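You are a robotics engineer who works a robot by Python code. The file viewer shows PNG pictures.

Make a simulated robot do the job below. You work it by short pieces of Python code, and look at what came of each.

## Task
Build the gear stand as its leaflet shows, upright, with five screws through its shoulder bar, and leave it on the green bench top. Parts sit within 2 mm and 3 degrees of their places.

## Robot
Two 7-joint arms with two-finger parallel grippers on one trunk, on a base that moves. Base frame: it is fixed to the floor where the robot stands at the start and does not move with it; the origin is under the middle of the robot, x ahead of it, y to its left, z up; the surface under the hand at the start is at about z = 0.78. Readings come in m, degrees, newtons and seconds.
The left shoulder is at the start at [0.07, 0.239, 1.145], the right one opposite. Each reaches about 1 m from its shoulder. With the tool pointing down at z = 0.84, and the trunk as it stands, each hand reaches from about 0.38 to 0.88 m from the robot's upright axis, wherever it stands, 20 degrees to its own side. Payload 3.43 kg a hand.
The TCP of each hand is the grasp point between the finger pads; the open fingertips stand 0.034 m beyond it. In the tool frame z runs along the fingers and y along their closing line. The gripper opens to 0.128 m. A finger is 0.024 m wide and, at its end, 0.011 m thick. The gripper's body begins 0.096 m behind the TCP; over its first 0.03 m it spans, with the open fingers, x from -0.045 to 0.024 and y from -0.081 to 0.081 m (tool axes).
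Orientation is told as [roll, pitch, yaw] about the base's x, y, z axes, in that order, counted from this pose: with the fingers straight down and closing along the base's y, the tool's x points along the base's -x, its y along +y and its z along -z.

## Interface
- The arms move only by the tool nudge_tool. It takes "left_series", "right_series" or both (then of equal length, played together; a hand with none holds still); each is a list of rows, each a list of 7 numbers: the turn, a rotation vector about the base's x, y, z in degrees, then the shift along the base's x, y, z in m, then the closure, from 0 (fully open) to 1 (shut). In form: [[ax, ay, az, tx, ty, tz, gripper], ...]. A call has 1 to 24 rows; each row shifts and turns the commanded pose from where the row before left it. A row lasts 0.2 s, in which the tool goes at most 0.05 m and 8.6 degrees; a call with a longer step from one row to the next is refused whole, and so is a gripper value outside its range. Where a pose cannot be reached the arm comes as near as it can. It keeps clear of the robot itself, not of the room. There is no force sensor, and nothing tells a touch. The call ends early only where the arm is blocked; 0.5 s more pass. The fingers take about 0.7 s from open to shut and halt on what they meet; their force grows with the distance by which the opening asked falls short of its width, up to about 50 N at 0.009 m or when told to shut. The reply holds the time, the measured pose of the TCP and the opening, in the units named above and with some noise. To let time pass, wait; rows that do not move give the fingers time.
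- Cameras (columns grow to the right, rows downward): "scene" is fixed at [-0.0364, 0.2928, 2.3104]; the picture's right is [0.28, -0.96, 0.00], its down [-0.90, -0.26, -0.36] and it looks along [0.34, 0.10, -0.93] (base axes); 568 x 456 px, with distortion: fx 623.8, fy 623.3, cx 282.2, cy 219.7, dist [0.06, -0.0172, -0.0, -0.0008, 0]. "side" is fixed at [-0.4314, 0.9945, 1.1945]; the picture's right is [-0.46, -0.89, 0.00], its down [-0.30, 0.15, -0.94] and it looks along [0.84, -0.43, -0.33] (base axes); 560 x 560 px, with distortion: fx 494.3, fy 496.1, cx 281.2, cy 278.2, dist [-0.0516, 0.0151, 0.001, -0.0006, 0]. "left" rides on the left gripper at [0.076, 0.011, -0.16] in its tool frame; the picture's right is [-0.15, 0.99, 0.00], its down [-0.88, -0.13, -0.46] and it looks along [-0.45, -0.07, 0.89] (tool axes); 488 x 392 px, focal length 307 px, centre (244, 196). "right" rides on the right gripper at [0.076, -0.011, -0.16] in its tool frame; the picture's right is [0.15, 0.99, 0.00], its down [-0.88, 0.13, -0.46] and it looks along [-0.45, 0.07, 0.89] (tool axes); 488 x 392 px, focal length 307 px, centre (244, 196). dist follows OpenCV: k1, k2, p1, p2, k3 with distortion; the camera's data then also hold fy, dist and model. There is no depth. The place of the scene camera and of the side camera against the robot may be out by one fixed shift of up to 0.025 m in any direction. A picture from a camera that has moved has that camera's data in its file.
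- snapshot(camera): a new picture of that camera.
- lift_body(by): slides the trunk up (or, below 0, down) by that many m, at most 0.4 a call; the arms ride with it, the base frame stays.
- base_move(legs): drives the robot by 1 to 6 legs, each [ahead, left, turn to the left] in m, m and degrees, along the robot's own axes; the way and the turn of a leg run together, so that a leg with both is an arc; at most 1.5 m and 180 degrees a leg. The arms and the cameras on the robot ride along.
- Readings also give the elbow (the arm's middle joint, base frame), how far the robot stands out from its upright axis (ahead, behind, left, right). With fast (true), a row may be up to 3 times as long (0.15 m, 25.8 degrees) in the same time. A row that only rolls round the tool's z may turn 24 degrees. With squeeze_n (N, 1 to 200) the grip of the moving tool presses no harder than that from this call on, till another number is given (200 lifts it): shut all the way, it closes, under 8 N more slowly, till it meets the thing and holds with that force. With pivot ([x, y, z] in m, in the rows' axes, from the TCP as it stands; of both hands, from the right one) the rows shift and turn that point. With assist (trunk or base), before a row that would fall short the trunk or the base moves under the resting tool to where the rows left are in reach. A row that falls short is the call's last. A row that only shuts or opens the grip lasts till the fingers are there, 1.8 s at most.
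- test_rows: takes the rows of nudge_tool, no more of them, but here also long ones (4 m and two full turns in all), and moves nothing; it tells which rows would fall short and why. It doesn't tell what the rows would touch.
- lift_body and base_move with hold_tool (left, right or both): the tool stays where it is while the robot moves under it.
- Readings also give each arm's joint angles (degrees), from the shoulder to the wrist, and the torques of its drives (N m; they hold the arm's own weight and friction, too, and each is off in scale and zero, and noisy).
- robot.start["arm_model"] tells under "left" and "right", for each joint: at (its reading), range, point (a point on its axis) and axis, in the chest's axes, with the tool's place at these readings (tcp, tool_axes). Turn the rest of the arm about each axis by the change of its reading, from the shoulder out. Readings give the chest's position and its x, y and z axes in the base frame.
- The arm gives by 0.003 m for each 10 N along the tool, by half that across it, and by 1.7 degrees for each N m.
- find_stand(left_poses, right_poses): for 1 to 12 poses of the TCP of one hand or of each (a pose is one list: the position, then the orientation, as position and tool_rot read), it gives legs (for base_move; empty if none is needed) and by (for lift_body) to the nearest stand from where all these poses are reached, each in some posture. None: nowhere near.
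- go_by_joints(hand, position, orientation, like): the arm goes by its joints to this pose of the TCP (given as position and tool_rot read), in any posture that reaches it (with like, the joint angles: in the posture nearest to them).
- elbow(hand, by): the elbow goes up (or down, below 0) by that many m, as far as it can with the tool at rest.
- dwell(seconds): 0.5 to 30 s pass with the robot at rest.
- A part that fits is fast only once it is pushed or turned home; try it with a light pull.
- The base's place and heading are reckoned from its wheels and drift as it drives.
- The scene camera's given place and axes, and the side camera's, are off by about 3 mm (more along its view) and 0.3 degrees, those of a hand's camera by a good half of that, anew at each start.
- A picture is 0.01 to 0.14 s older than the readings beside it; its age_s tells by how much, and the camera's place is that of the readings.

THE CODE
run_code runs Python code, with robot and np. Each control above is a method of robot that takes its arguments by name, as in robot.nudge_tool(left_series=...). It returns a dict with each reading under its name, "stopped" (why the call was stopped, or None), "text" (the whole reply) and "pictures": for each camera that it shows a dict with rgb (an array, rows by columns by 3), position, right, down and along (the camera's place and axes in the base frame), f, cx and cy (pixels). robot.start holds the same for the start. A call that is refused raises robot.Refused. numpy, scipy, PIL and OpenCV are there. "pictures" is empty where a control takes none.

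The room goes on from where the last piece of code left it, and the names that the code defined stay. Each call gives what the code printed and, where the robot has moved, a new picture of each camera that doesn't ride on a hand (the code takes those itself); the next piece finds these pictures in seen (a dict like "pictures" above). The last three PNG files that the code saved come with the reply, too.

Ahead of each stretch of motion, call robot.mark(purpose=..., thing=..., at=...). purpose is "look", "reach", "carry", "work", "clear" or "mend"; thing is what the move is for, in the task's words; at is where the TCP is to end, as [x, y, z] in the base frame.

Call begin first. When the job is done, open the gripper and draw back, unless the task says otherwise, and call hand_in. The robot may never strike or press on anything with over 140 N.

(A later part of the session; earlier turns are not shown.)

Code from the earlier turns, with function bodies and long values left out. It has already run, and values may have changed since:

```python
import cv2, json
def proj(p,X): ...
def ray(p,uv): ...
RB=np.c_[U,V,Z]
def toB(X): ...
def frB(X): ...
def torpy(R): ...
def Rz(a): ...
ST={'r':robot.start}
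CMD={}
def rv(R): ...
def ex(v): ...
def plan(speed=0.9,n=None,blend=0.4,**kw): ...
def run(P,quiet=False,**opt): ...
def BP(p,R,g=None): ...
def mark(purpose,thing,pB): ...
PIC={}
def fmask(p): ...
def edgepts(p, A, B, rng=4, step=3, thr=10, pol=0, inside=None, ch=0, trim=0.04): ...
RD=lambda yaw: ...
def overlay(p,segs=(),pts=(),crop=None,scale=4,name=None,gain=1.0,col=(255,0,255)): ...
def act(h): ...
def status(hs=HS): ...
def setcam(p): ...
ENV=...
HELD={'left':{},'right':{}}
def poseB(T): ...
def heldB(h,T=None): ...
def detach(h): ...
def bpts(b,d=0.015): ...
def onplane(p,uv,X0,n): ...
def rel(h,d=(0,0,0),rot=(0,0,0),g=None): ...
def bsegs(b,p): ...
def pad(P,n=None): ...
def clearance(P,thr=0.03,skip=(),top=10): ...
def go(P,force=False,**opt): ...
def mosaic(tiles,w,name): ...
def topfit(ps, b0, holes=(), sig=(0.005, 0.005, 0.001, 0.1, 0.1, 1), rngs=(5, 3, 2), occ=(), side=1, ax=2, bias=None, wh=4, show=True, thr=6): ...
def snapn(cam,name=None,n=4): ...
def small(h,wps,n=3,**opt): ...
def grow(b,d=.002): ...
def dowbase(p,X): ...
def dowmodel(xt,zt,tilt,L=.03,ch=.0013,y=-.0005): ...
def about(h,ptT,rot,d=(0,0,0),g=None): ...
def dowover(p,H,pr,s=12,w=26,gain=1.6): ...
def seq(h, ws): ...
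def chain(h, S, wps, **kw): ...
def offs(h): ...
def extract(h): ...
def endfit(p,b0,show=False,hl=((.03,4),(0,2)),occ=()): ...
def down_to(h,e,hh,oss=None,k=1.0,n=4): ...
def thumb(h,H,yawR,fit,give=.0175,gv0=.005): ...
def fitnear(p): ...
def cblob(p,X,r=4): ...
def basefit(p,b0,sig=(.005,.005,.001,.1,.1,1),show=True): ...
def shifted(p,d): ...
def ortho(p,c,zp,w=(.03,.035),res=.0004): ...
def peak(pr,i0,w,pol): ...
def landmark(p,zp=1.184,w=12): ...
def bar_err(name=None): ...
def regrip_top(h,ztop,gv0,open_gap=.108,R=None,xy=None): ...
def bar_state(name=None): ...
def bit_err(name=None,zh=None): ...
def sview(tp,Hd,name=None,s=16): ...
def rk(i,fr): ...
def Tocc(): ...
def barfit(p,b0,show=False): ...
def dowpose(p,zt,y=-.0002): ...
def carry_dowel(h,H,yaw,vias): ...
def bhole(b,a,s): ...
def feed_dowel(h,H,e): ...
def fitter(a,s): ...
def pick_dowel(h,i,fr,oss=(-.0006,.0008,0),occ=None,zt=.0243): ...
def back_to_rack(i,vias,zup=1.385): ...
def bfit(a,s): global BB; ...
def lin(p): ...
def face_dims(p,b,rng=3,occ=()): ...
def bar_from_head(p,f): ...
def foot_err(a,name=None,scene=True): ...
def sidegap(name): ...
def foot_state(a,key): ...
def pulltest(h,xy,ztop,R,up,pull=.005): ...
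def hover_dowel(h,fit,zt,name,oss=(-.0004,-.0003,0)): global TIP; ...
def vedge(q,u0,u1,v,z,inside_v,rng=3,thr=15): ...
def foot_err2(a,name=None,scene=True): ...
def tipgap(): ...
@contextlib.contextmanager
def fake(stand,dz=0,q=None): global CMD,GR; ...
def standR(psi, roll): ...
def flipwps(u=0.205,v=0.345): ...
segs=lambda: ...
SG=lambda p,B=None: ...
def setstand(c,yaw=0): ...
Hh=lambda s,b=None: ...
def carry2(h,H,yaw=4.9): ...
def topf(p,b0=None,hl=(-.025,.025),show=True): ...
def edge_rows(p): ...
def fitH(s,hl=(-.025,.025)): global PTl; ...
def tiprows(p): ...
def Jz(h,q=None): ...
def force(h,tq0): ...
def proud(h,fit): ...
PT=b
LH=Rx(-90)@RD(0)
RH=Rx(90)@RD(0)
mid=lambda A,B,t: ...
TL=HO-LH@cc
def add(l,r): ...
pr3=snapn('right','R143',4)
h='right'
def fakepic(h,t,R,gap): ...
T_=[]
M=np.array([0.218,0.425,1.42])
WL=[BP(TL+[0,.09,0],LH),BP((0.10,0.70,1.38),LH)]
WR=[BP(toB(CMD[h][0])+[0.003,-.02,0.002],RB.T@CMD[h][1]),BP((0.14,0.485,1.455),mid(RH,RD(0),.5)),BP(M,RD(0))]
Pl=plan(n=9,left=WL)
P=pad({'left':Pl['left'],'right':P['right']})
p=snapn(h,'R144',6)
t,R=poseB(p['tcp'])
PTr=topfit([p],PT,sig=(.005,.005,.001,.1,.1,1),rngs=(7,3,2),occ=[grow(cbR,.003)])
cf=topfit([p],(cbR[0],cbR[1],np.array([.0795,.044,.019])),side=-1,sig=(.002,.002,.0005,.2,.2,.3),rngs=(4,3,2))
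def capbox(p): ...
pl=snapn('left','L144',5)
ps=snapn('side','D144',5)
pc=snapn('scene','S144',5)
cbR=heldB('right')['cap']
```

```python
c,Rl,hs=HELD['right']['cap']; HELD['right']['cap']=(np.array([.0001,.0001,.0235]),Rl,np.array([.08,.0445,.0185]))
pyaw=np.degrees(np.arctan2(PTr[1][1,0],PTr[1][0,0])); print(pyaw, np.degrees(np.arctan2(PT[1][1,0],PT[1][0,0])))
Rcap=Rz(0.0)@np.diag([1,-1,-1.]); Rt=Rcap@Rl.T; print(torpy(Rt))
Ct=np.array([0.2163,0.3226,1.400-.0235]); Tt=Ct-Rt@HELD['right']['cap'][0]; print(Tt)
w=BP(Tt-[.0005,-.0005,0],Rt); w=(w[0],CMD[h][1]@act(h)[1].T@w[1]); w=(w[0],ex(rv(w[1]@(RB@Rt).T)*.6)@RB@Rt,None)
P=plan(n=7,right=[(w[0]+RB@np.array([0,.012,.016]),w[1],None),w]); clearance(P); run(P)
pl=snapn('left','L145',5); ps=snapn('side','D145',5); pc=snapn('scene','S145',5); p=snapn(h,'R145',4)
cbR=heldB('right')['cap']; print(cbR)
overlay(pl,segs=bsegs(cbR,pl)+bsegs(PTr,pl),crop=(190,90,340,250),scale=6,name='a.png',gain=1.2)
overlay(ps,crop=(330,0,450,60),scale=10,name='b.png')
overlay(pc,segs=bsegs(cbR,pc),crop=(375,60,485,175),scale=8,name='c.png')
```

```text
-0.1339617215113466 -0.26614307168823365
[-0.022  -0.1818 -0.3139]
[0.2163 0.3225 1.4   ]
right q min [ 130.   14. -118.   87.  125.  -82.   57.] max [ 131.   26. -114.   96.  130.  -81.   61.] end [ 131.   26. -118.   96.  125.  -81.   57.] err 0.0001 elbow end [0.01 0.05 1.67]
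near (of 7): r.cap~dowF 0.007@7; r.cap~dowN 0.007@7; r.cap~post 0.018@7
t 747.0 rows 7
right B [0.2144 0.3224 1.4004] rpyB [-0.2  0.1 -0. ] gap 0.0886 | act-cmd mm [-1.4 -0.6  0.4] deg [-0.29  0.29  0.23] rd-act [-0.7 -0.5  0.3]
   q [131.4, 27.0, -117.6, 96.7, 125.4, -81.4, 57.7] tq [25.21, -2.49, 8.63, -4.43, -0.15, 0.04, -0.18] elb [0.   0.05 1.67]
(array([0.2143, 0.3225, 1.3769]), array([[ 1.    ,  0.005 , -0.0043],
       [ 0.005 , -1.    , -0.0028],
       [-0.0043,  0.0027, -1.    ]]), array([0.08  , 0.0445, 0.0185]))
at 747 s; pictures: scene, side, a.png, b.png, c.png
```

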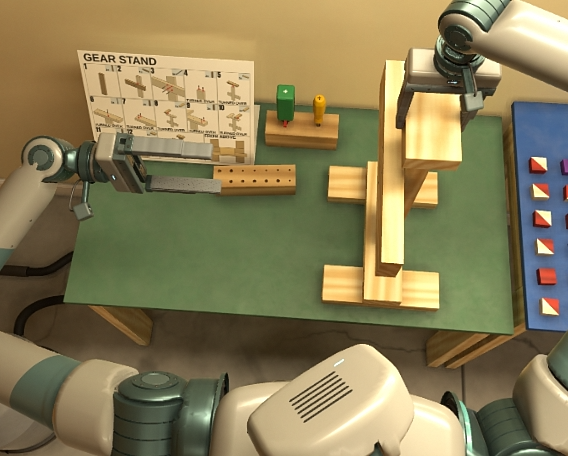

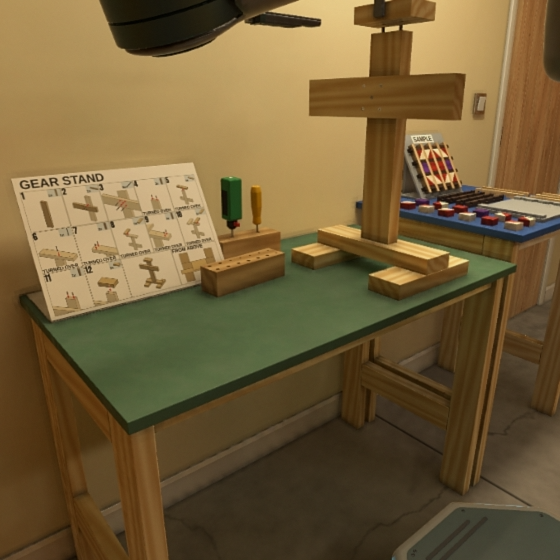

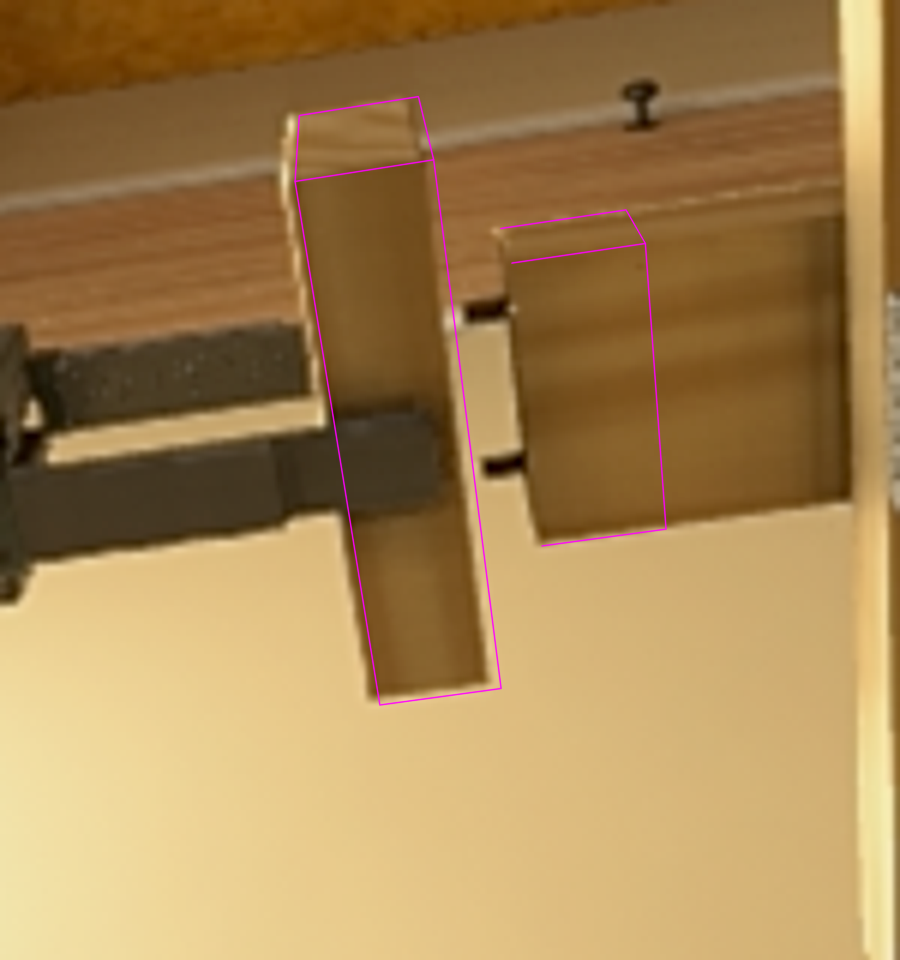

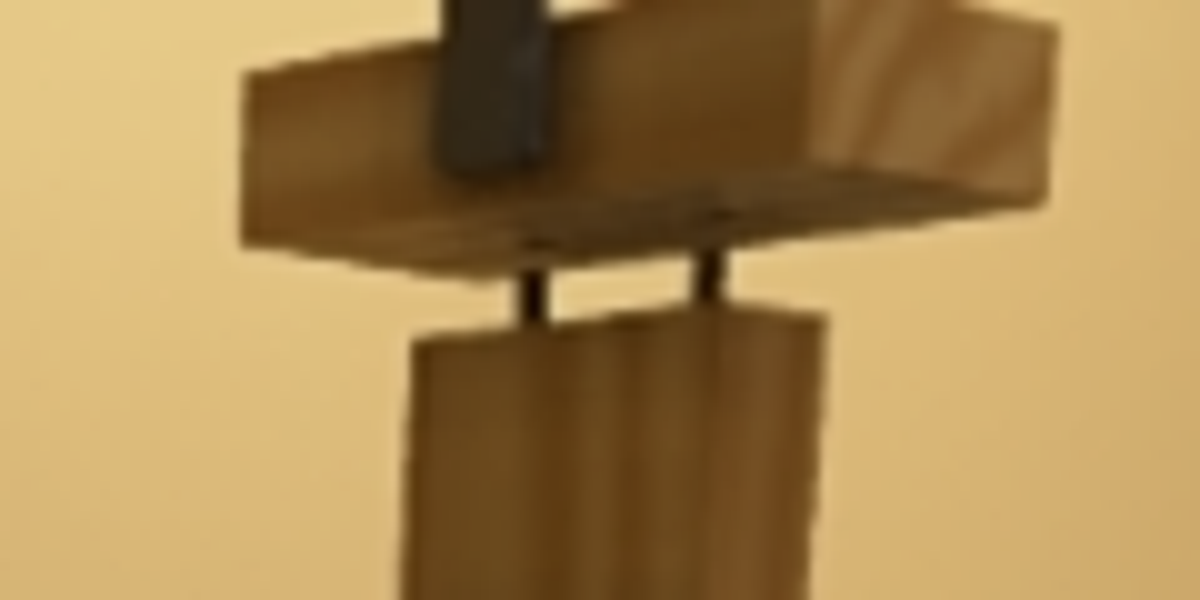

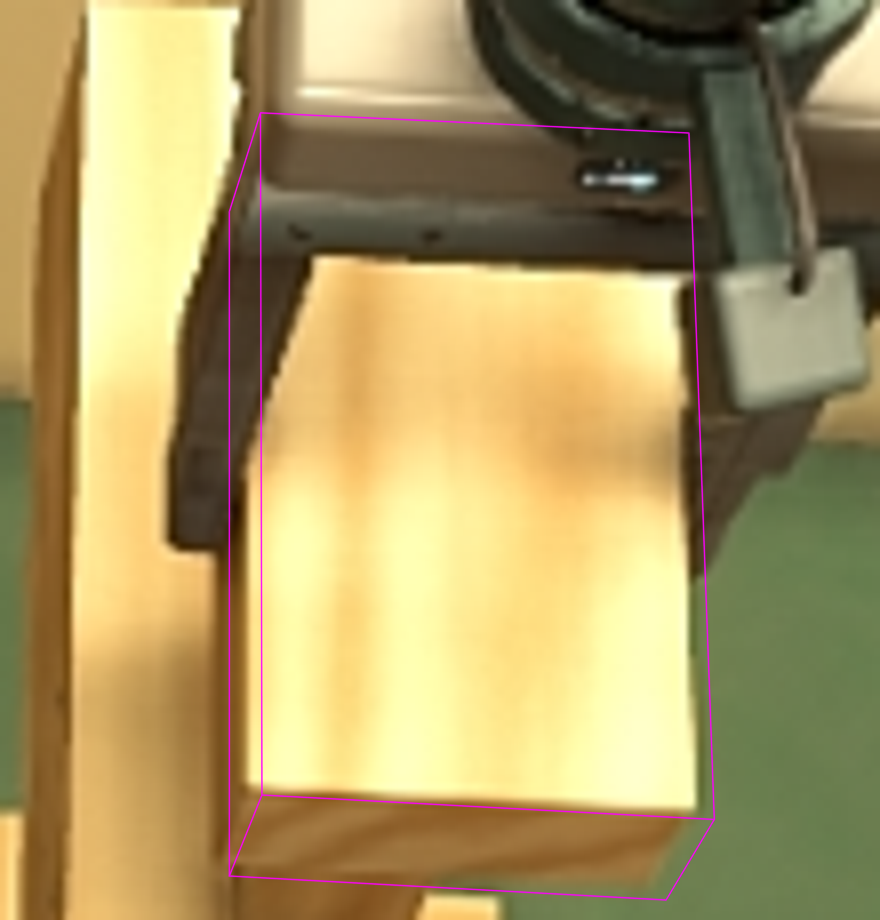

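```python
def vedge(p,X0,X1,rng=3):
    # offset (mm) of a seen edge from the model edge, along the sight-normal; returns the normal too
    q=lin(p); uv=edgepts(q,frB(X0),frB(X1),rng,step=1,thr=2,pol=0,trim=.15)
    if len(uv)<3: return np.nan,None
    c,v=ray(q,uv); c=toB(c); v=v@RB; d=(X1-X0)/np.linalg.norm(X1-X0); s=(X0+X1)/2-c; n=np.cross(d,s); n/=np.linalg.norm(n); L=np.linalg.norm(s)
    o=(v/np.linalg.norm(v,axis=1)[:,None])@n*L; return round(np.median(o)*1000,2),n.round(2),len(uv),round(np.std(o)*1000,2)
C=cbR[0]; Pc=PTr[0]
for nm,pp in (('side',ps),('left',pl)):
    print(nm)
    for su,sv in ((1,1),(-1,-1),(-1,1)):
        X=C+[su*.08,sv*.0445,0]; print('  cap',su,sv,vedge(pp,X-[0,0,.014],X+[0,0,.017]))
    for su,sv in ((1,1),(-1,-1),(-1,1)):
        X=Pc+[su*.0445,sv*.019,0]; print('  post',su,sv,vedge(pp,X-[0,0,.02],X+[0,0,.017]))
# scene
bc=(C+[.001,.004,.001],Rz(.2),np.array([.08,.0445,.0185])); print('scene cap',face_dims(lin(pc),bc,occ=()))
bs=topfit([lin(PIC['S144'])],(Pc+[.001,.004,0],PTr[1],PTr[2]),sig=(.005,.005,.0001,.02,.02,1),rngs=(3,2,2),thr=4)
g=ps['rgb'][:,:,0].astype(float)
print(g[19:32,380:388].round().astype(int)); print(g[18:31,397:406].round().astype(int))
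```

```text
side
  cap 1 1 (np.float64(0.31), array([ 0.73,  0.68, -0.  ]), 10, np.float64(0.16))
  cap -1 -1 (np.float64(1.52), array([ 0.82,  0.57, -0.  ]), 11, np.float64(0.12))
  cap -1 1 (np.float64(0.18), array([ 0.8,  0.6, -0. ]), 10, np.float64(0.23))
  post 1 1 (np.float64(1.85), array([ 0.76,  0.66, -0.  ]), 12, np.float64(0.25))
  post -1 -1 (np.float64(1.25), array([ 0.8,  0.6, -0. ]), 13, np.float64(0.12))
  post -1 1 (np.float64(0.51), array([ 0.79,  0.61, -0.  ]), 13, np.float64(2.54))
left
  cap 1 1 (np.float64(-1.63), array([ 0.87,  0.49, -0.  ]), 12, np.float64(0.12))
  cap -1 -1 (np.float64(-0.24), array([ 0.98,  0.19, -0.  ]), 12, np.float64(0.35))
  cap -1 1 (np.float64(-1.88), array([ 0.98,  0.22, -0.  ]), 14, np.float64(0.58))
  post 1 1 (np.float64(-0.66), array([ 0.91,  0.42, -0.  ]), 15, np.float64(0.12))
  post -1 -1 (np.float64(0.98), array([ 0.97,  0.26, -0.  ]), 15, np.float64(0.17))
  post -1 1 (np.float64(-0.97), array([ 0.96,  0.28, -0.  ]), 13, np.float64(0.22))
scene cap [ 84.79 -79.73  43.47 -44.53]
face [0.217  0.3267 1.3208] d mm [-0.3  0.1 -0. ] deg [ 0.  -0.   0.1] bias 0.13 med px 0.05 edges [(0, 20), (1, 10), (2, 20), (3, 10)]
[[ 68  70  69  70  70  72  75  78]
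 [ 79  79  80  79  79  78  79  80]
 [ 87  83  80  79  78  77  77  77]
 [ 86  81  76  76  78  78  77  77]
 [ 96  89  80  73  75  76  78  73]
 [ 96  86  71  59  61  66  73  73]
 [ 93  89  86  83  86  83  78  74]
 [ 99  97  94  89  92 108 107 110]
 [127 103  61  45  84 180 206 220]
 [203 148  62  28  94 214 228 227]
 [222 154  62  26  94 218 225 224]
 [222 155  62  25  95 221 226 225]
 [220 157  66  33  92 210 215 207]]
[[ 87  86  84  83  84  89  91  91  90]
 [ 80  78  76  75  78  85  89  90  88]
 [ 78  78  75  74  74  80  86  86  82]
 [ 77  74  69  66  59  59  67  75  76]
 [ 73  70  67  66  67  71  76  76  77]
 [ 71  71  71  71  73  75  76  75  83]
 [ 77  78  72  69  67  77 106 112 137]
 [133 133  88  53  50 114 209 221 224]
 [215 209 121  51  44 118 222 226 225]
 [226 206 110  42  47 122 221 225 223]
 [226 201 104  38  63 151 224 226 223]
 [222 191  97  45  64 137 208 219 221]
 [149 132  89  71  72  97 138 153 160]]
at 747 s; pictures: none, as the robot has not moved
```

```python
def capchk(show=True):
    pl=snapn('left',None,4); ps=snapn('side',None,5); pc=snapn('scene',None,4); cbR=heldB('right')['cap']; C=cbR[0]; Pc=PTr[0]; out=[]
    for pp in (ps,pl):
        a=[vedge(pp,C+[su*.08,sv*.0445,-.014],C+[su*.08,sv*.0445,.017])[0] for su,sv in ((1,1),(-1,-1))]
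        b=[vedge(pp,Pc+[su*.0445,sv*.019,-.02],Pc+[su*.0445,sv*.019,.010])[0] for su,sv in ((1,1),(-1,-1))]
        n=np.array((.78,.62) if pp is ps else (.93,.35)); out.append(round(np.mean(a)-np.mean(b)+(C-Pc)[:2]@n*1000,2))
    fd=face_dims(lin(pc),(C+[.001,.004,.0015],Rz(.1),np.array([.08,.0445,.0185])))
    print('arm',((C-Pc)[:2]*1000).round(1),'side',out[0],'left',out[1],'scene',np.round([(C[0]+.001-.2170)*1000+fd[1]+80.1,(C[1]+.004-.3267)*1000+(fd[2]+fd[3])/2],2),'cap z %.4f'%C[2],'yaw %.2f'%np.degrees(np.arctan2(cbR[1][1,0],cbR[1][0,0])))
    if show: overlay(ps,crop=(330,0,450,60),scale=10,name='b.png'); overlay(pl,crop=(190,90,340,250),scale=6,name='a.png',gain=1.2)
    return ps,pl,pc
small(h,[rel(h,(.0016,.0001,-.0045),rot=(0.1,-0.15,-0.2))],n=3); status([h]); ps,pl,pc=capchk()
```

```text
cmd mm [ 1.6  0.1 -4.5] act-cmd [-0.2  0.1 -0.9] z 1.3946 gap 0.0886 dq [-0.5  0.1 -0.1  0.2 -0.6  1.   0.5] tq [25.13, -2.75, 9.26, -4.93] t 747.9
right B [0.2172 0.3232 1.3946] rpyB [ 0.3 -0.4 -0.6] gap 0.0886 | act-cmd mm [-0.2  0.1 -0.9] deg [ 0.1  -0.01 -0.15] rd-act [-0.3 -0.3  0.4]
   q [130.9, 27.1, -117.7, 96.9, 124.8, -80.4, 58.2] tq [25.13, -2.75, 9.26, -4.93, -0.06, -0.02, -0.03] elb [0.01 0.05 1.67]
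arm [1.  0.8] side 1.12 left -0.06 scene [1.25 0.48] cap z 1.3711 yaw -0.29
at 748 s; pictures: scene, side, b.png, a.png
```

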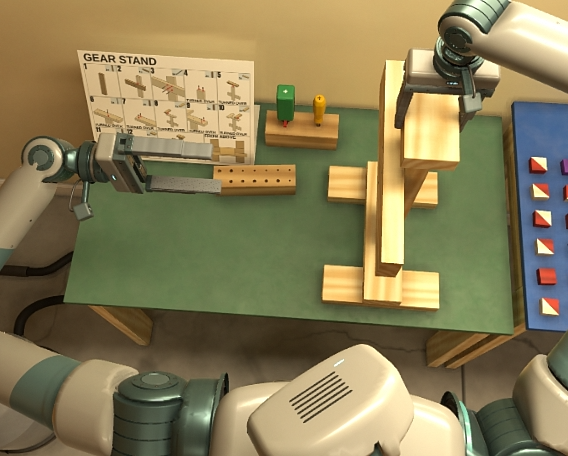

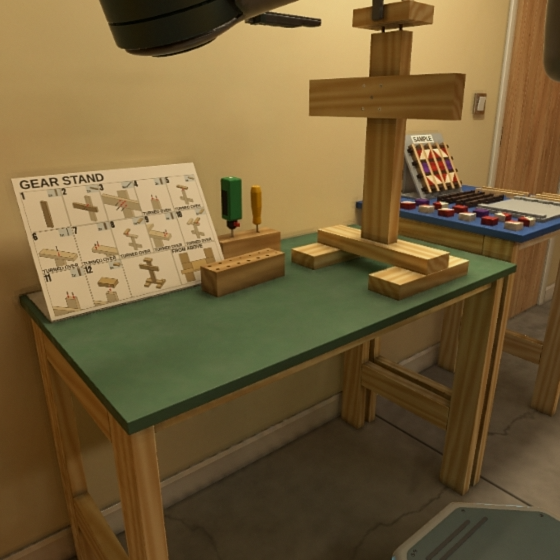

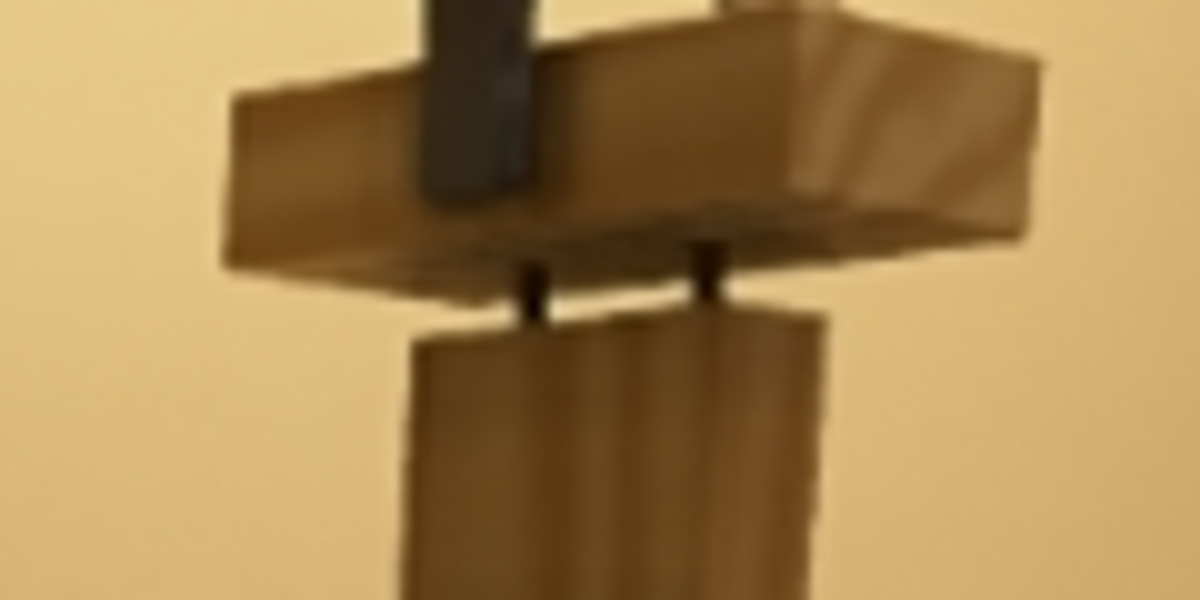

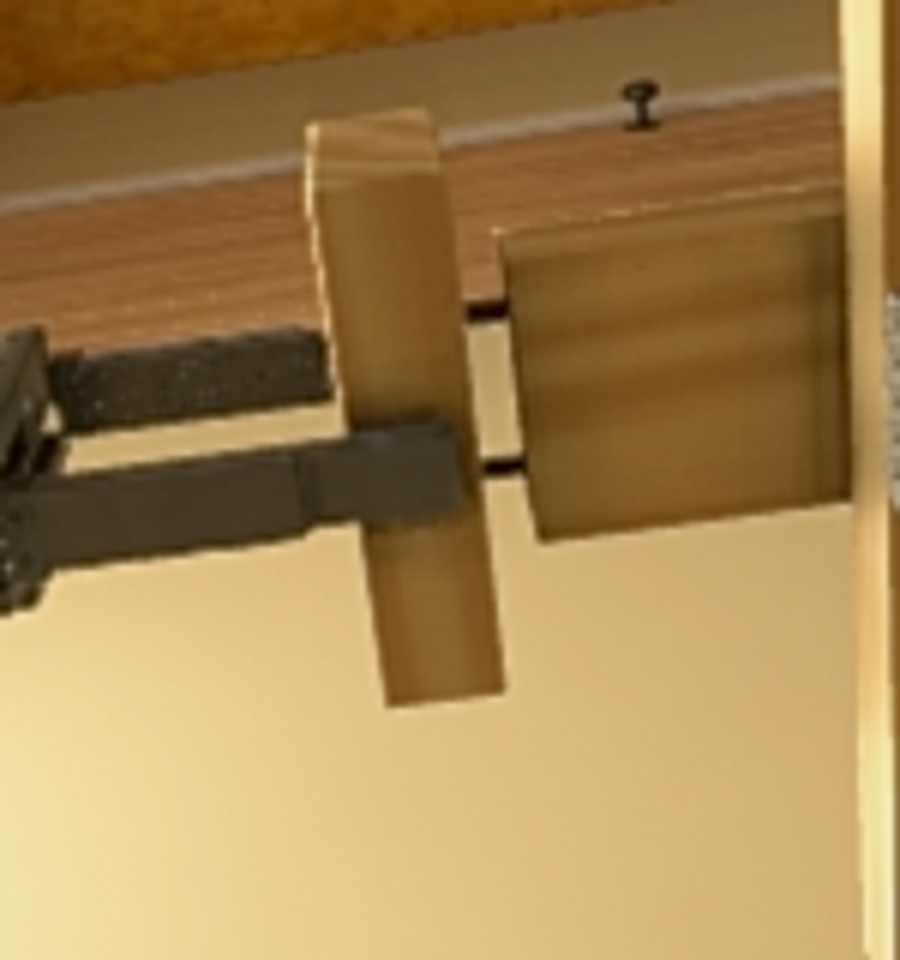

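```python
mark('work','cap',(0.2163,0.3226,1.381))
tq0=np.array(ST['r'][h+'_joint torques'])
small(h,[rel(h,(-.0005,-.0004,-.001)),rel(h,(-.0005,-.0004,-.0065))],n=5); print(force(h,tq0)); ps,pl,pc=capchk()
```

```text
cmd mm [-0.5 -0.4 -6.5] act-cmd [-1.   0.3  1.9] z 1.3909 gap 0.0886 dq [-0.4  0.1  0.   0.2 -0.3  0.2  0. ] tq [21.88, -2.74, 6.74, -5.62] t 749.1
[-4.7  0.6  6.5]
arm [-0.4  0.7] side -0.27 left -1.04 scene [0.49 0.13] cap z 1.3674 yaw -0.11
at 749 s; pictures: scene, side, b.png, a.png
```

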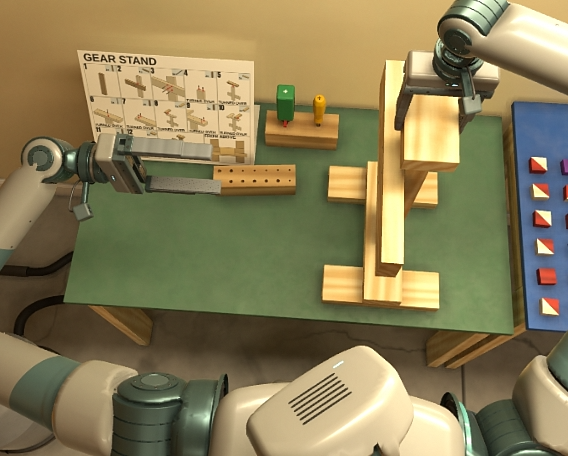

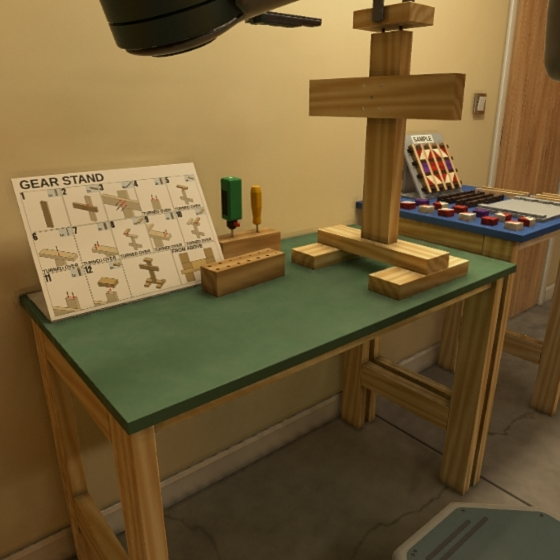

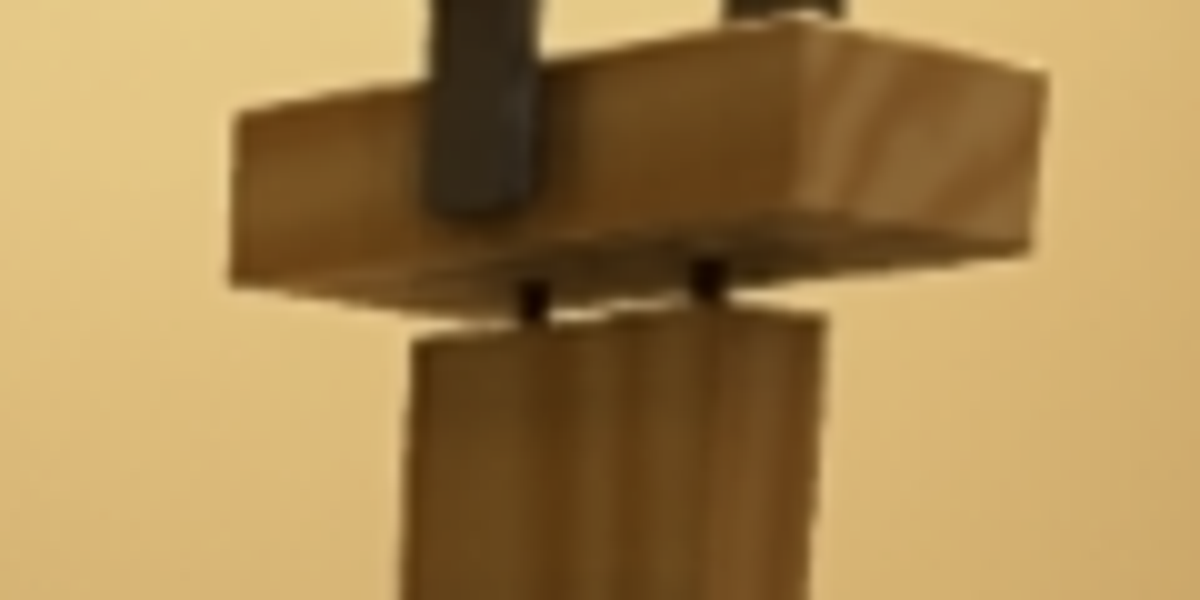

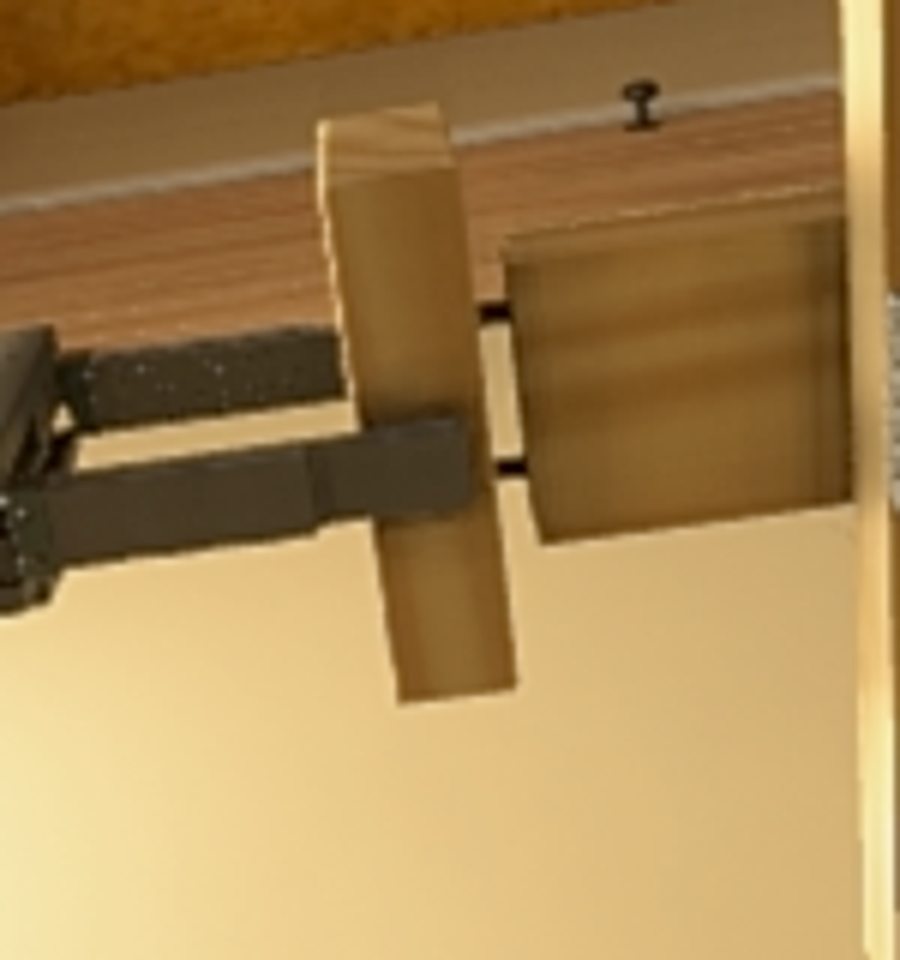

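```python
small(h,[rel(h,(0.0004,0,-.0135))],n=6); print(force(h,tq0)); status([h]); ps,pl,pc=capchk()
```

```text
cmd mm [  0.4   0.  -13.5] act-cmd [-0.8 -0.  12.2] z 1.3877 gap 0.0886 dq [-0.6  0.   0.1  0.  -0.4  0.1  0.1] tq [12.8, -4.84, 2.3, -1.47] t 750.5
[-3.9 -2.  24.3]
right B [0.2165 0.3227 1.3877] rpyB [ 0.2 -0.2 -0.4] gap 0.0886 | act-cmd mm [-0.8 -0.  12.2] deg [-0.03  0.15  0.01] rd-act [-0.1 -0.3  0.7]
   q [129.9, 27.2, -117.6, 97.1, 124.1, -80.1, 58.3] tq [12.8, -4.84, 2.3, -1.47, -0.5, 0.77, -0.03] elb [0.01 0.05 1.67]
arm [0.3 0.3] side -0.28 left -1.0 scene [0.05 0.21] cap z 1.3642 yaw -0.13
at 751 s; pictures: scene, side, b.png, a.png
```

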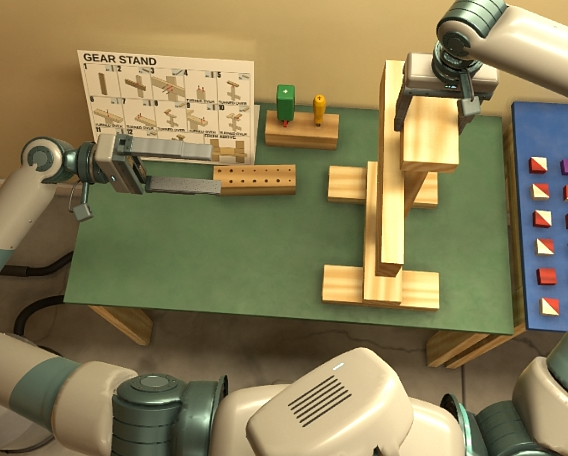

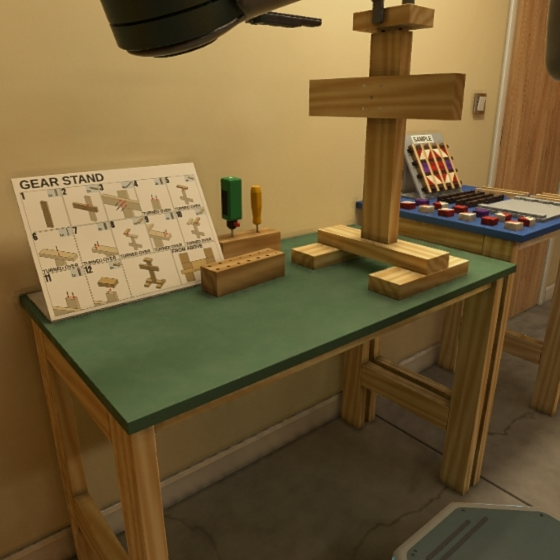

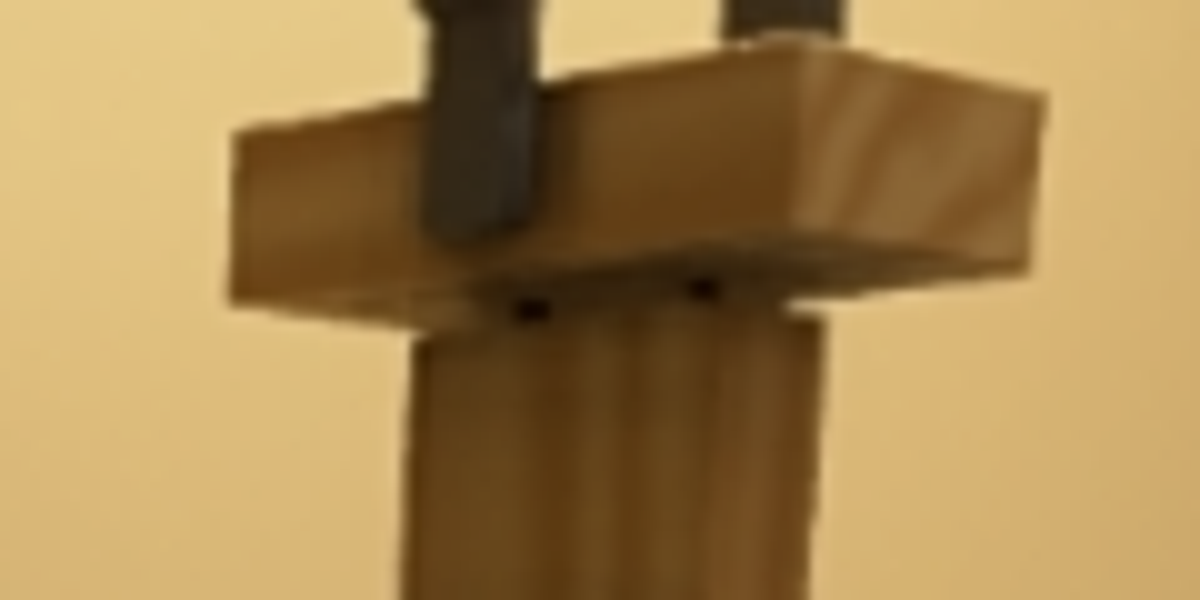

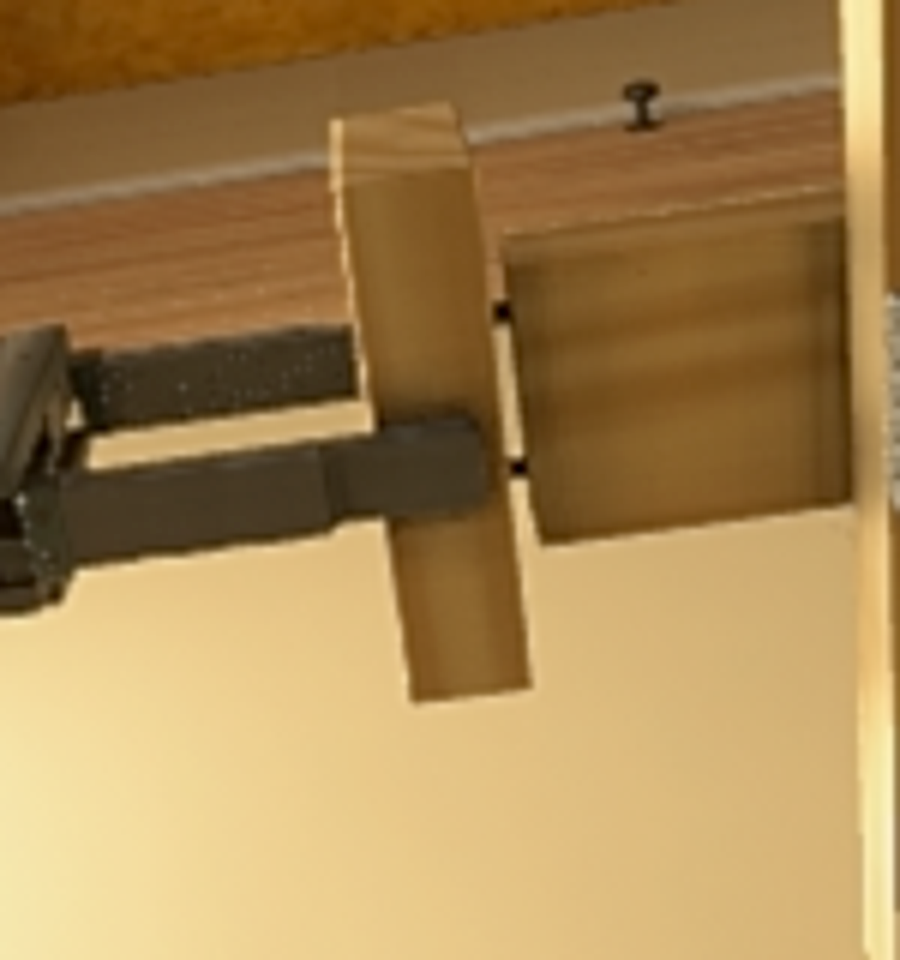

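```python
detach('right'); ENV['cap']=(ENV['cap'][0],Rz(-.13),ENV['cap'][2])
regrip_top(h,1.383,.012,xy=(0.2168,0.3226)); status([h]); tq0=np.array(ST['r'][h+'_joint torques'])
z=act(h)[0][2]; tot=z-(1.3765+.034)+.030
run({h:seq(h,[rel(h,(0,0,-tot*f_)) for f_ in (.09,.19,.30,.42,.54,.66,.77,.87,.95,1,1)])},True); status([h]); print(force(h,tq0))
def look2():
    pl=snapn('left',None,4); ps=snapn('side',None,4)
    overlay(ps,crop=(330,0,450,60),scale=10,name='b.png'); overlay(pl,crop=(220,90,340,220),scale=8,name='a.png',gain=1.2); return pl,ps
pl,ps=look2()
```

```text
right B [0.2184 0.322  1.422 ] rpyB [ 0.1 -0.4 -0.4] gap 0.0002 | act-cmd mm [ 1.6 -0.6 -1. ] deg [-0.15  0.02  0.07] rd-act [-0.6 -0.9 -0.2]
   q [132.4, 26.7, -116.5, 94.2, 126.4, -83.6, 56.7] tq [22.88, -2.71, 7.48, -4.57, -0.16, 0.09, -0.03] elb [0.   0.06 1.68]
right B [0.217  0.3224 1.4117] rpyB [ 0.2 -1.2 -0.4] gap 0.0002 | act-cmd mm [ 0.2 -0.2 30.2] deg [-0.06 -0.84  0.02] rd-act [-0.6 -0.7  0.6]
   q [131.6, 26.8, -117.2, 95.1, 125.3, -81.8, 57.0] tq [-9.21, -9.2, -9.07, 11.02, 2.44, -0.2, -0.06] elb [0.   0.06 1.67]
[ 8.4 -4.9 62. ]
at 756 s; pictures: scene, side, b.png, a.png
```

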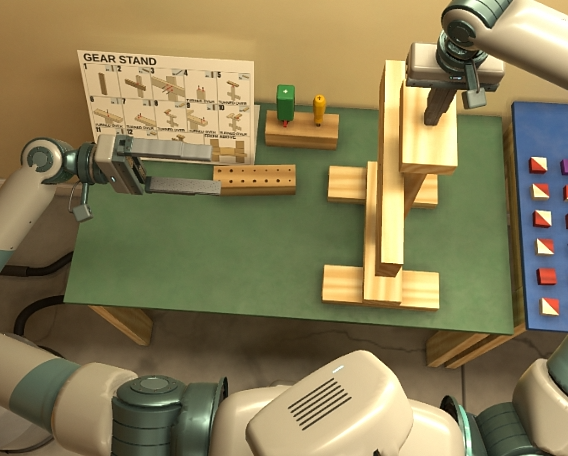

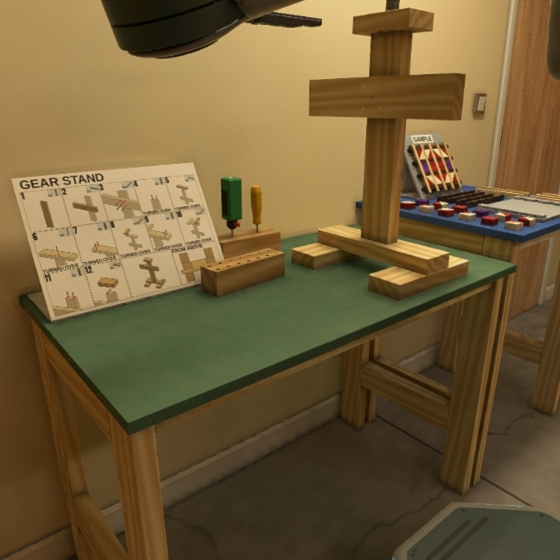

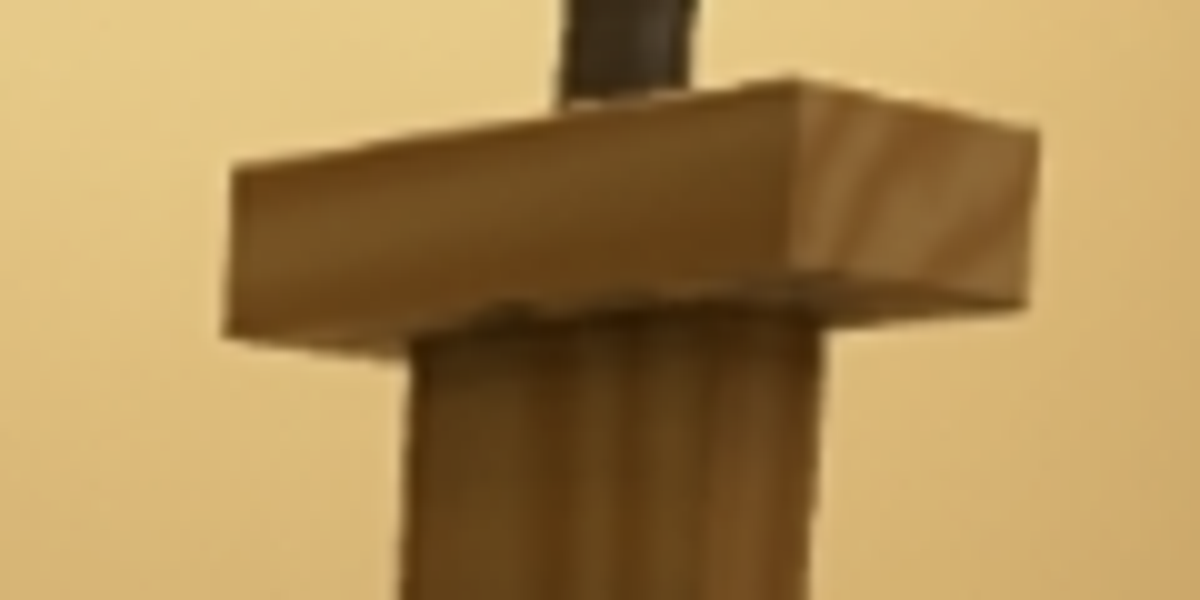

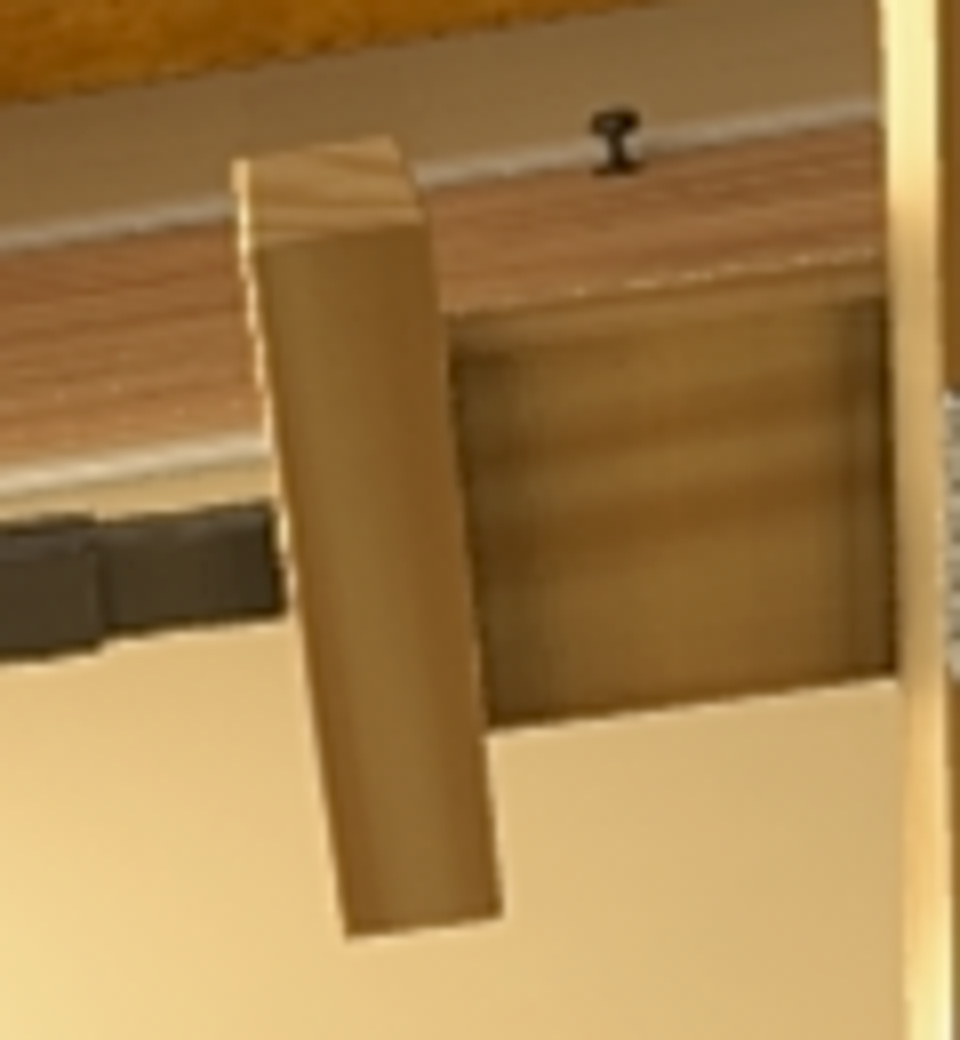

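```python
def capz(ps,pl):
    C=np.array([0.2165,0.3227,1.3588]); o=[]
    o.append(vedge(ps,C+[.08,.0445,.019],C+[.03,.0445,.019])[0]); o.append(vedge(ps,C+[-.08,.04,.019],C+[-.08,-.04,.019])[0])
    o.append(vedge(pl,C+[.08,.0445,-.017],C+[.05,.0445,-.017])[0]); return o
print(capz(ps,pl))
small(h,[rel(h,(0,0,-.009))],n=3); print(force(h,tq0)); pl2,ps2=look2(); print(capz(ps2,pl2))
```

```text
[np.float64(0.4), np.float64(-0.99), np.float64(-1.63)]
STOPPED stopped in row 3 (right hand): the arm was blocked; the commanded pose is now the measured one
clock: 757.2
left_position: [0.3585, 0.5583, 1.3793]
left_tool_rot: [-90.2, 0.0, 12.0]
left_finger_gap: 0.1205
left_joint angles: [27.8, 66.9, -17.9, 117.8, 153.8, -57.4, 23.0]
left_joint torques: [12.64, 22.15, 12.89, 0.17, 0.99, 0.26, -0.05]
left_elbow: [-0.0014, 0.881, 1.2772]
right_position: [0.5536, 0.2138, 1.4127]
right_tool_rot: [0.0, -0.8, 11.6]
right_finger_gap: 0.0002
right_joint angles: [131.5, 27.0, -116.4, 94.9, 125.3, -82.8, 57.1]
right_joint torques: [21.44, -2.33, 6.17, -3.82, -0.48, 0.05, -0.13]
right_elbow: [0.3995, -0.0948, 1.6687]
right joints allow a turn about the tool's z of: [130.0, -240.0]
trunk travel left (down, up): [-0.9, 0.04]
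robot x, y, heading: [-0.0513, 0.2306, 11.5]
stands out: [0.64, 0.299, 0.718, 0.488]
chest position: [-0.0464, 0.2319, 1.418]
chest axes: [[0.9794, 0.202, -0.003], [-0.202, 0.9794, -0.002], [0.0025, 0.0026, 1.0]]
stopped in row 3 (right hand): the arm was blocked; the commanded pose is now the measured one
  cmd mm [ 0.  0. -9.] act-cmd [ 2.   0.9 39.3] z 1.4118 gap 0.0002 dq [-0.1  0.2  0.8 -0.2  0.  -1.   0.1] tq [21.44, -2.33, 6.17, -3.82] t 757.2
[0.  1.3 3. ]
[np.float64(0.2), np.float64(-0.88), np.float64(-0.76)]
at 757 s; pictures: scene, side, b.png, a.png
```

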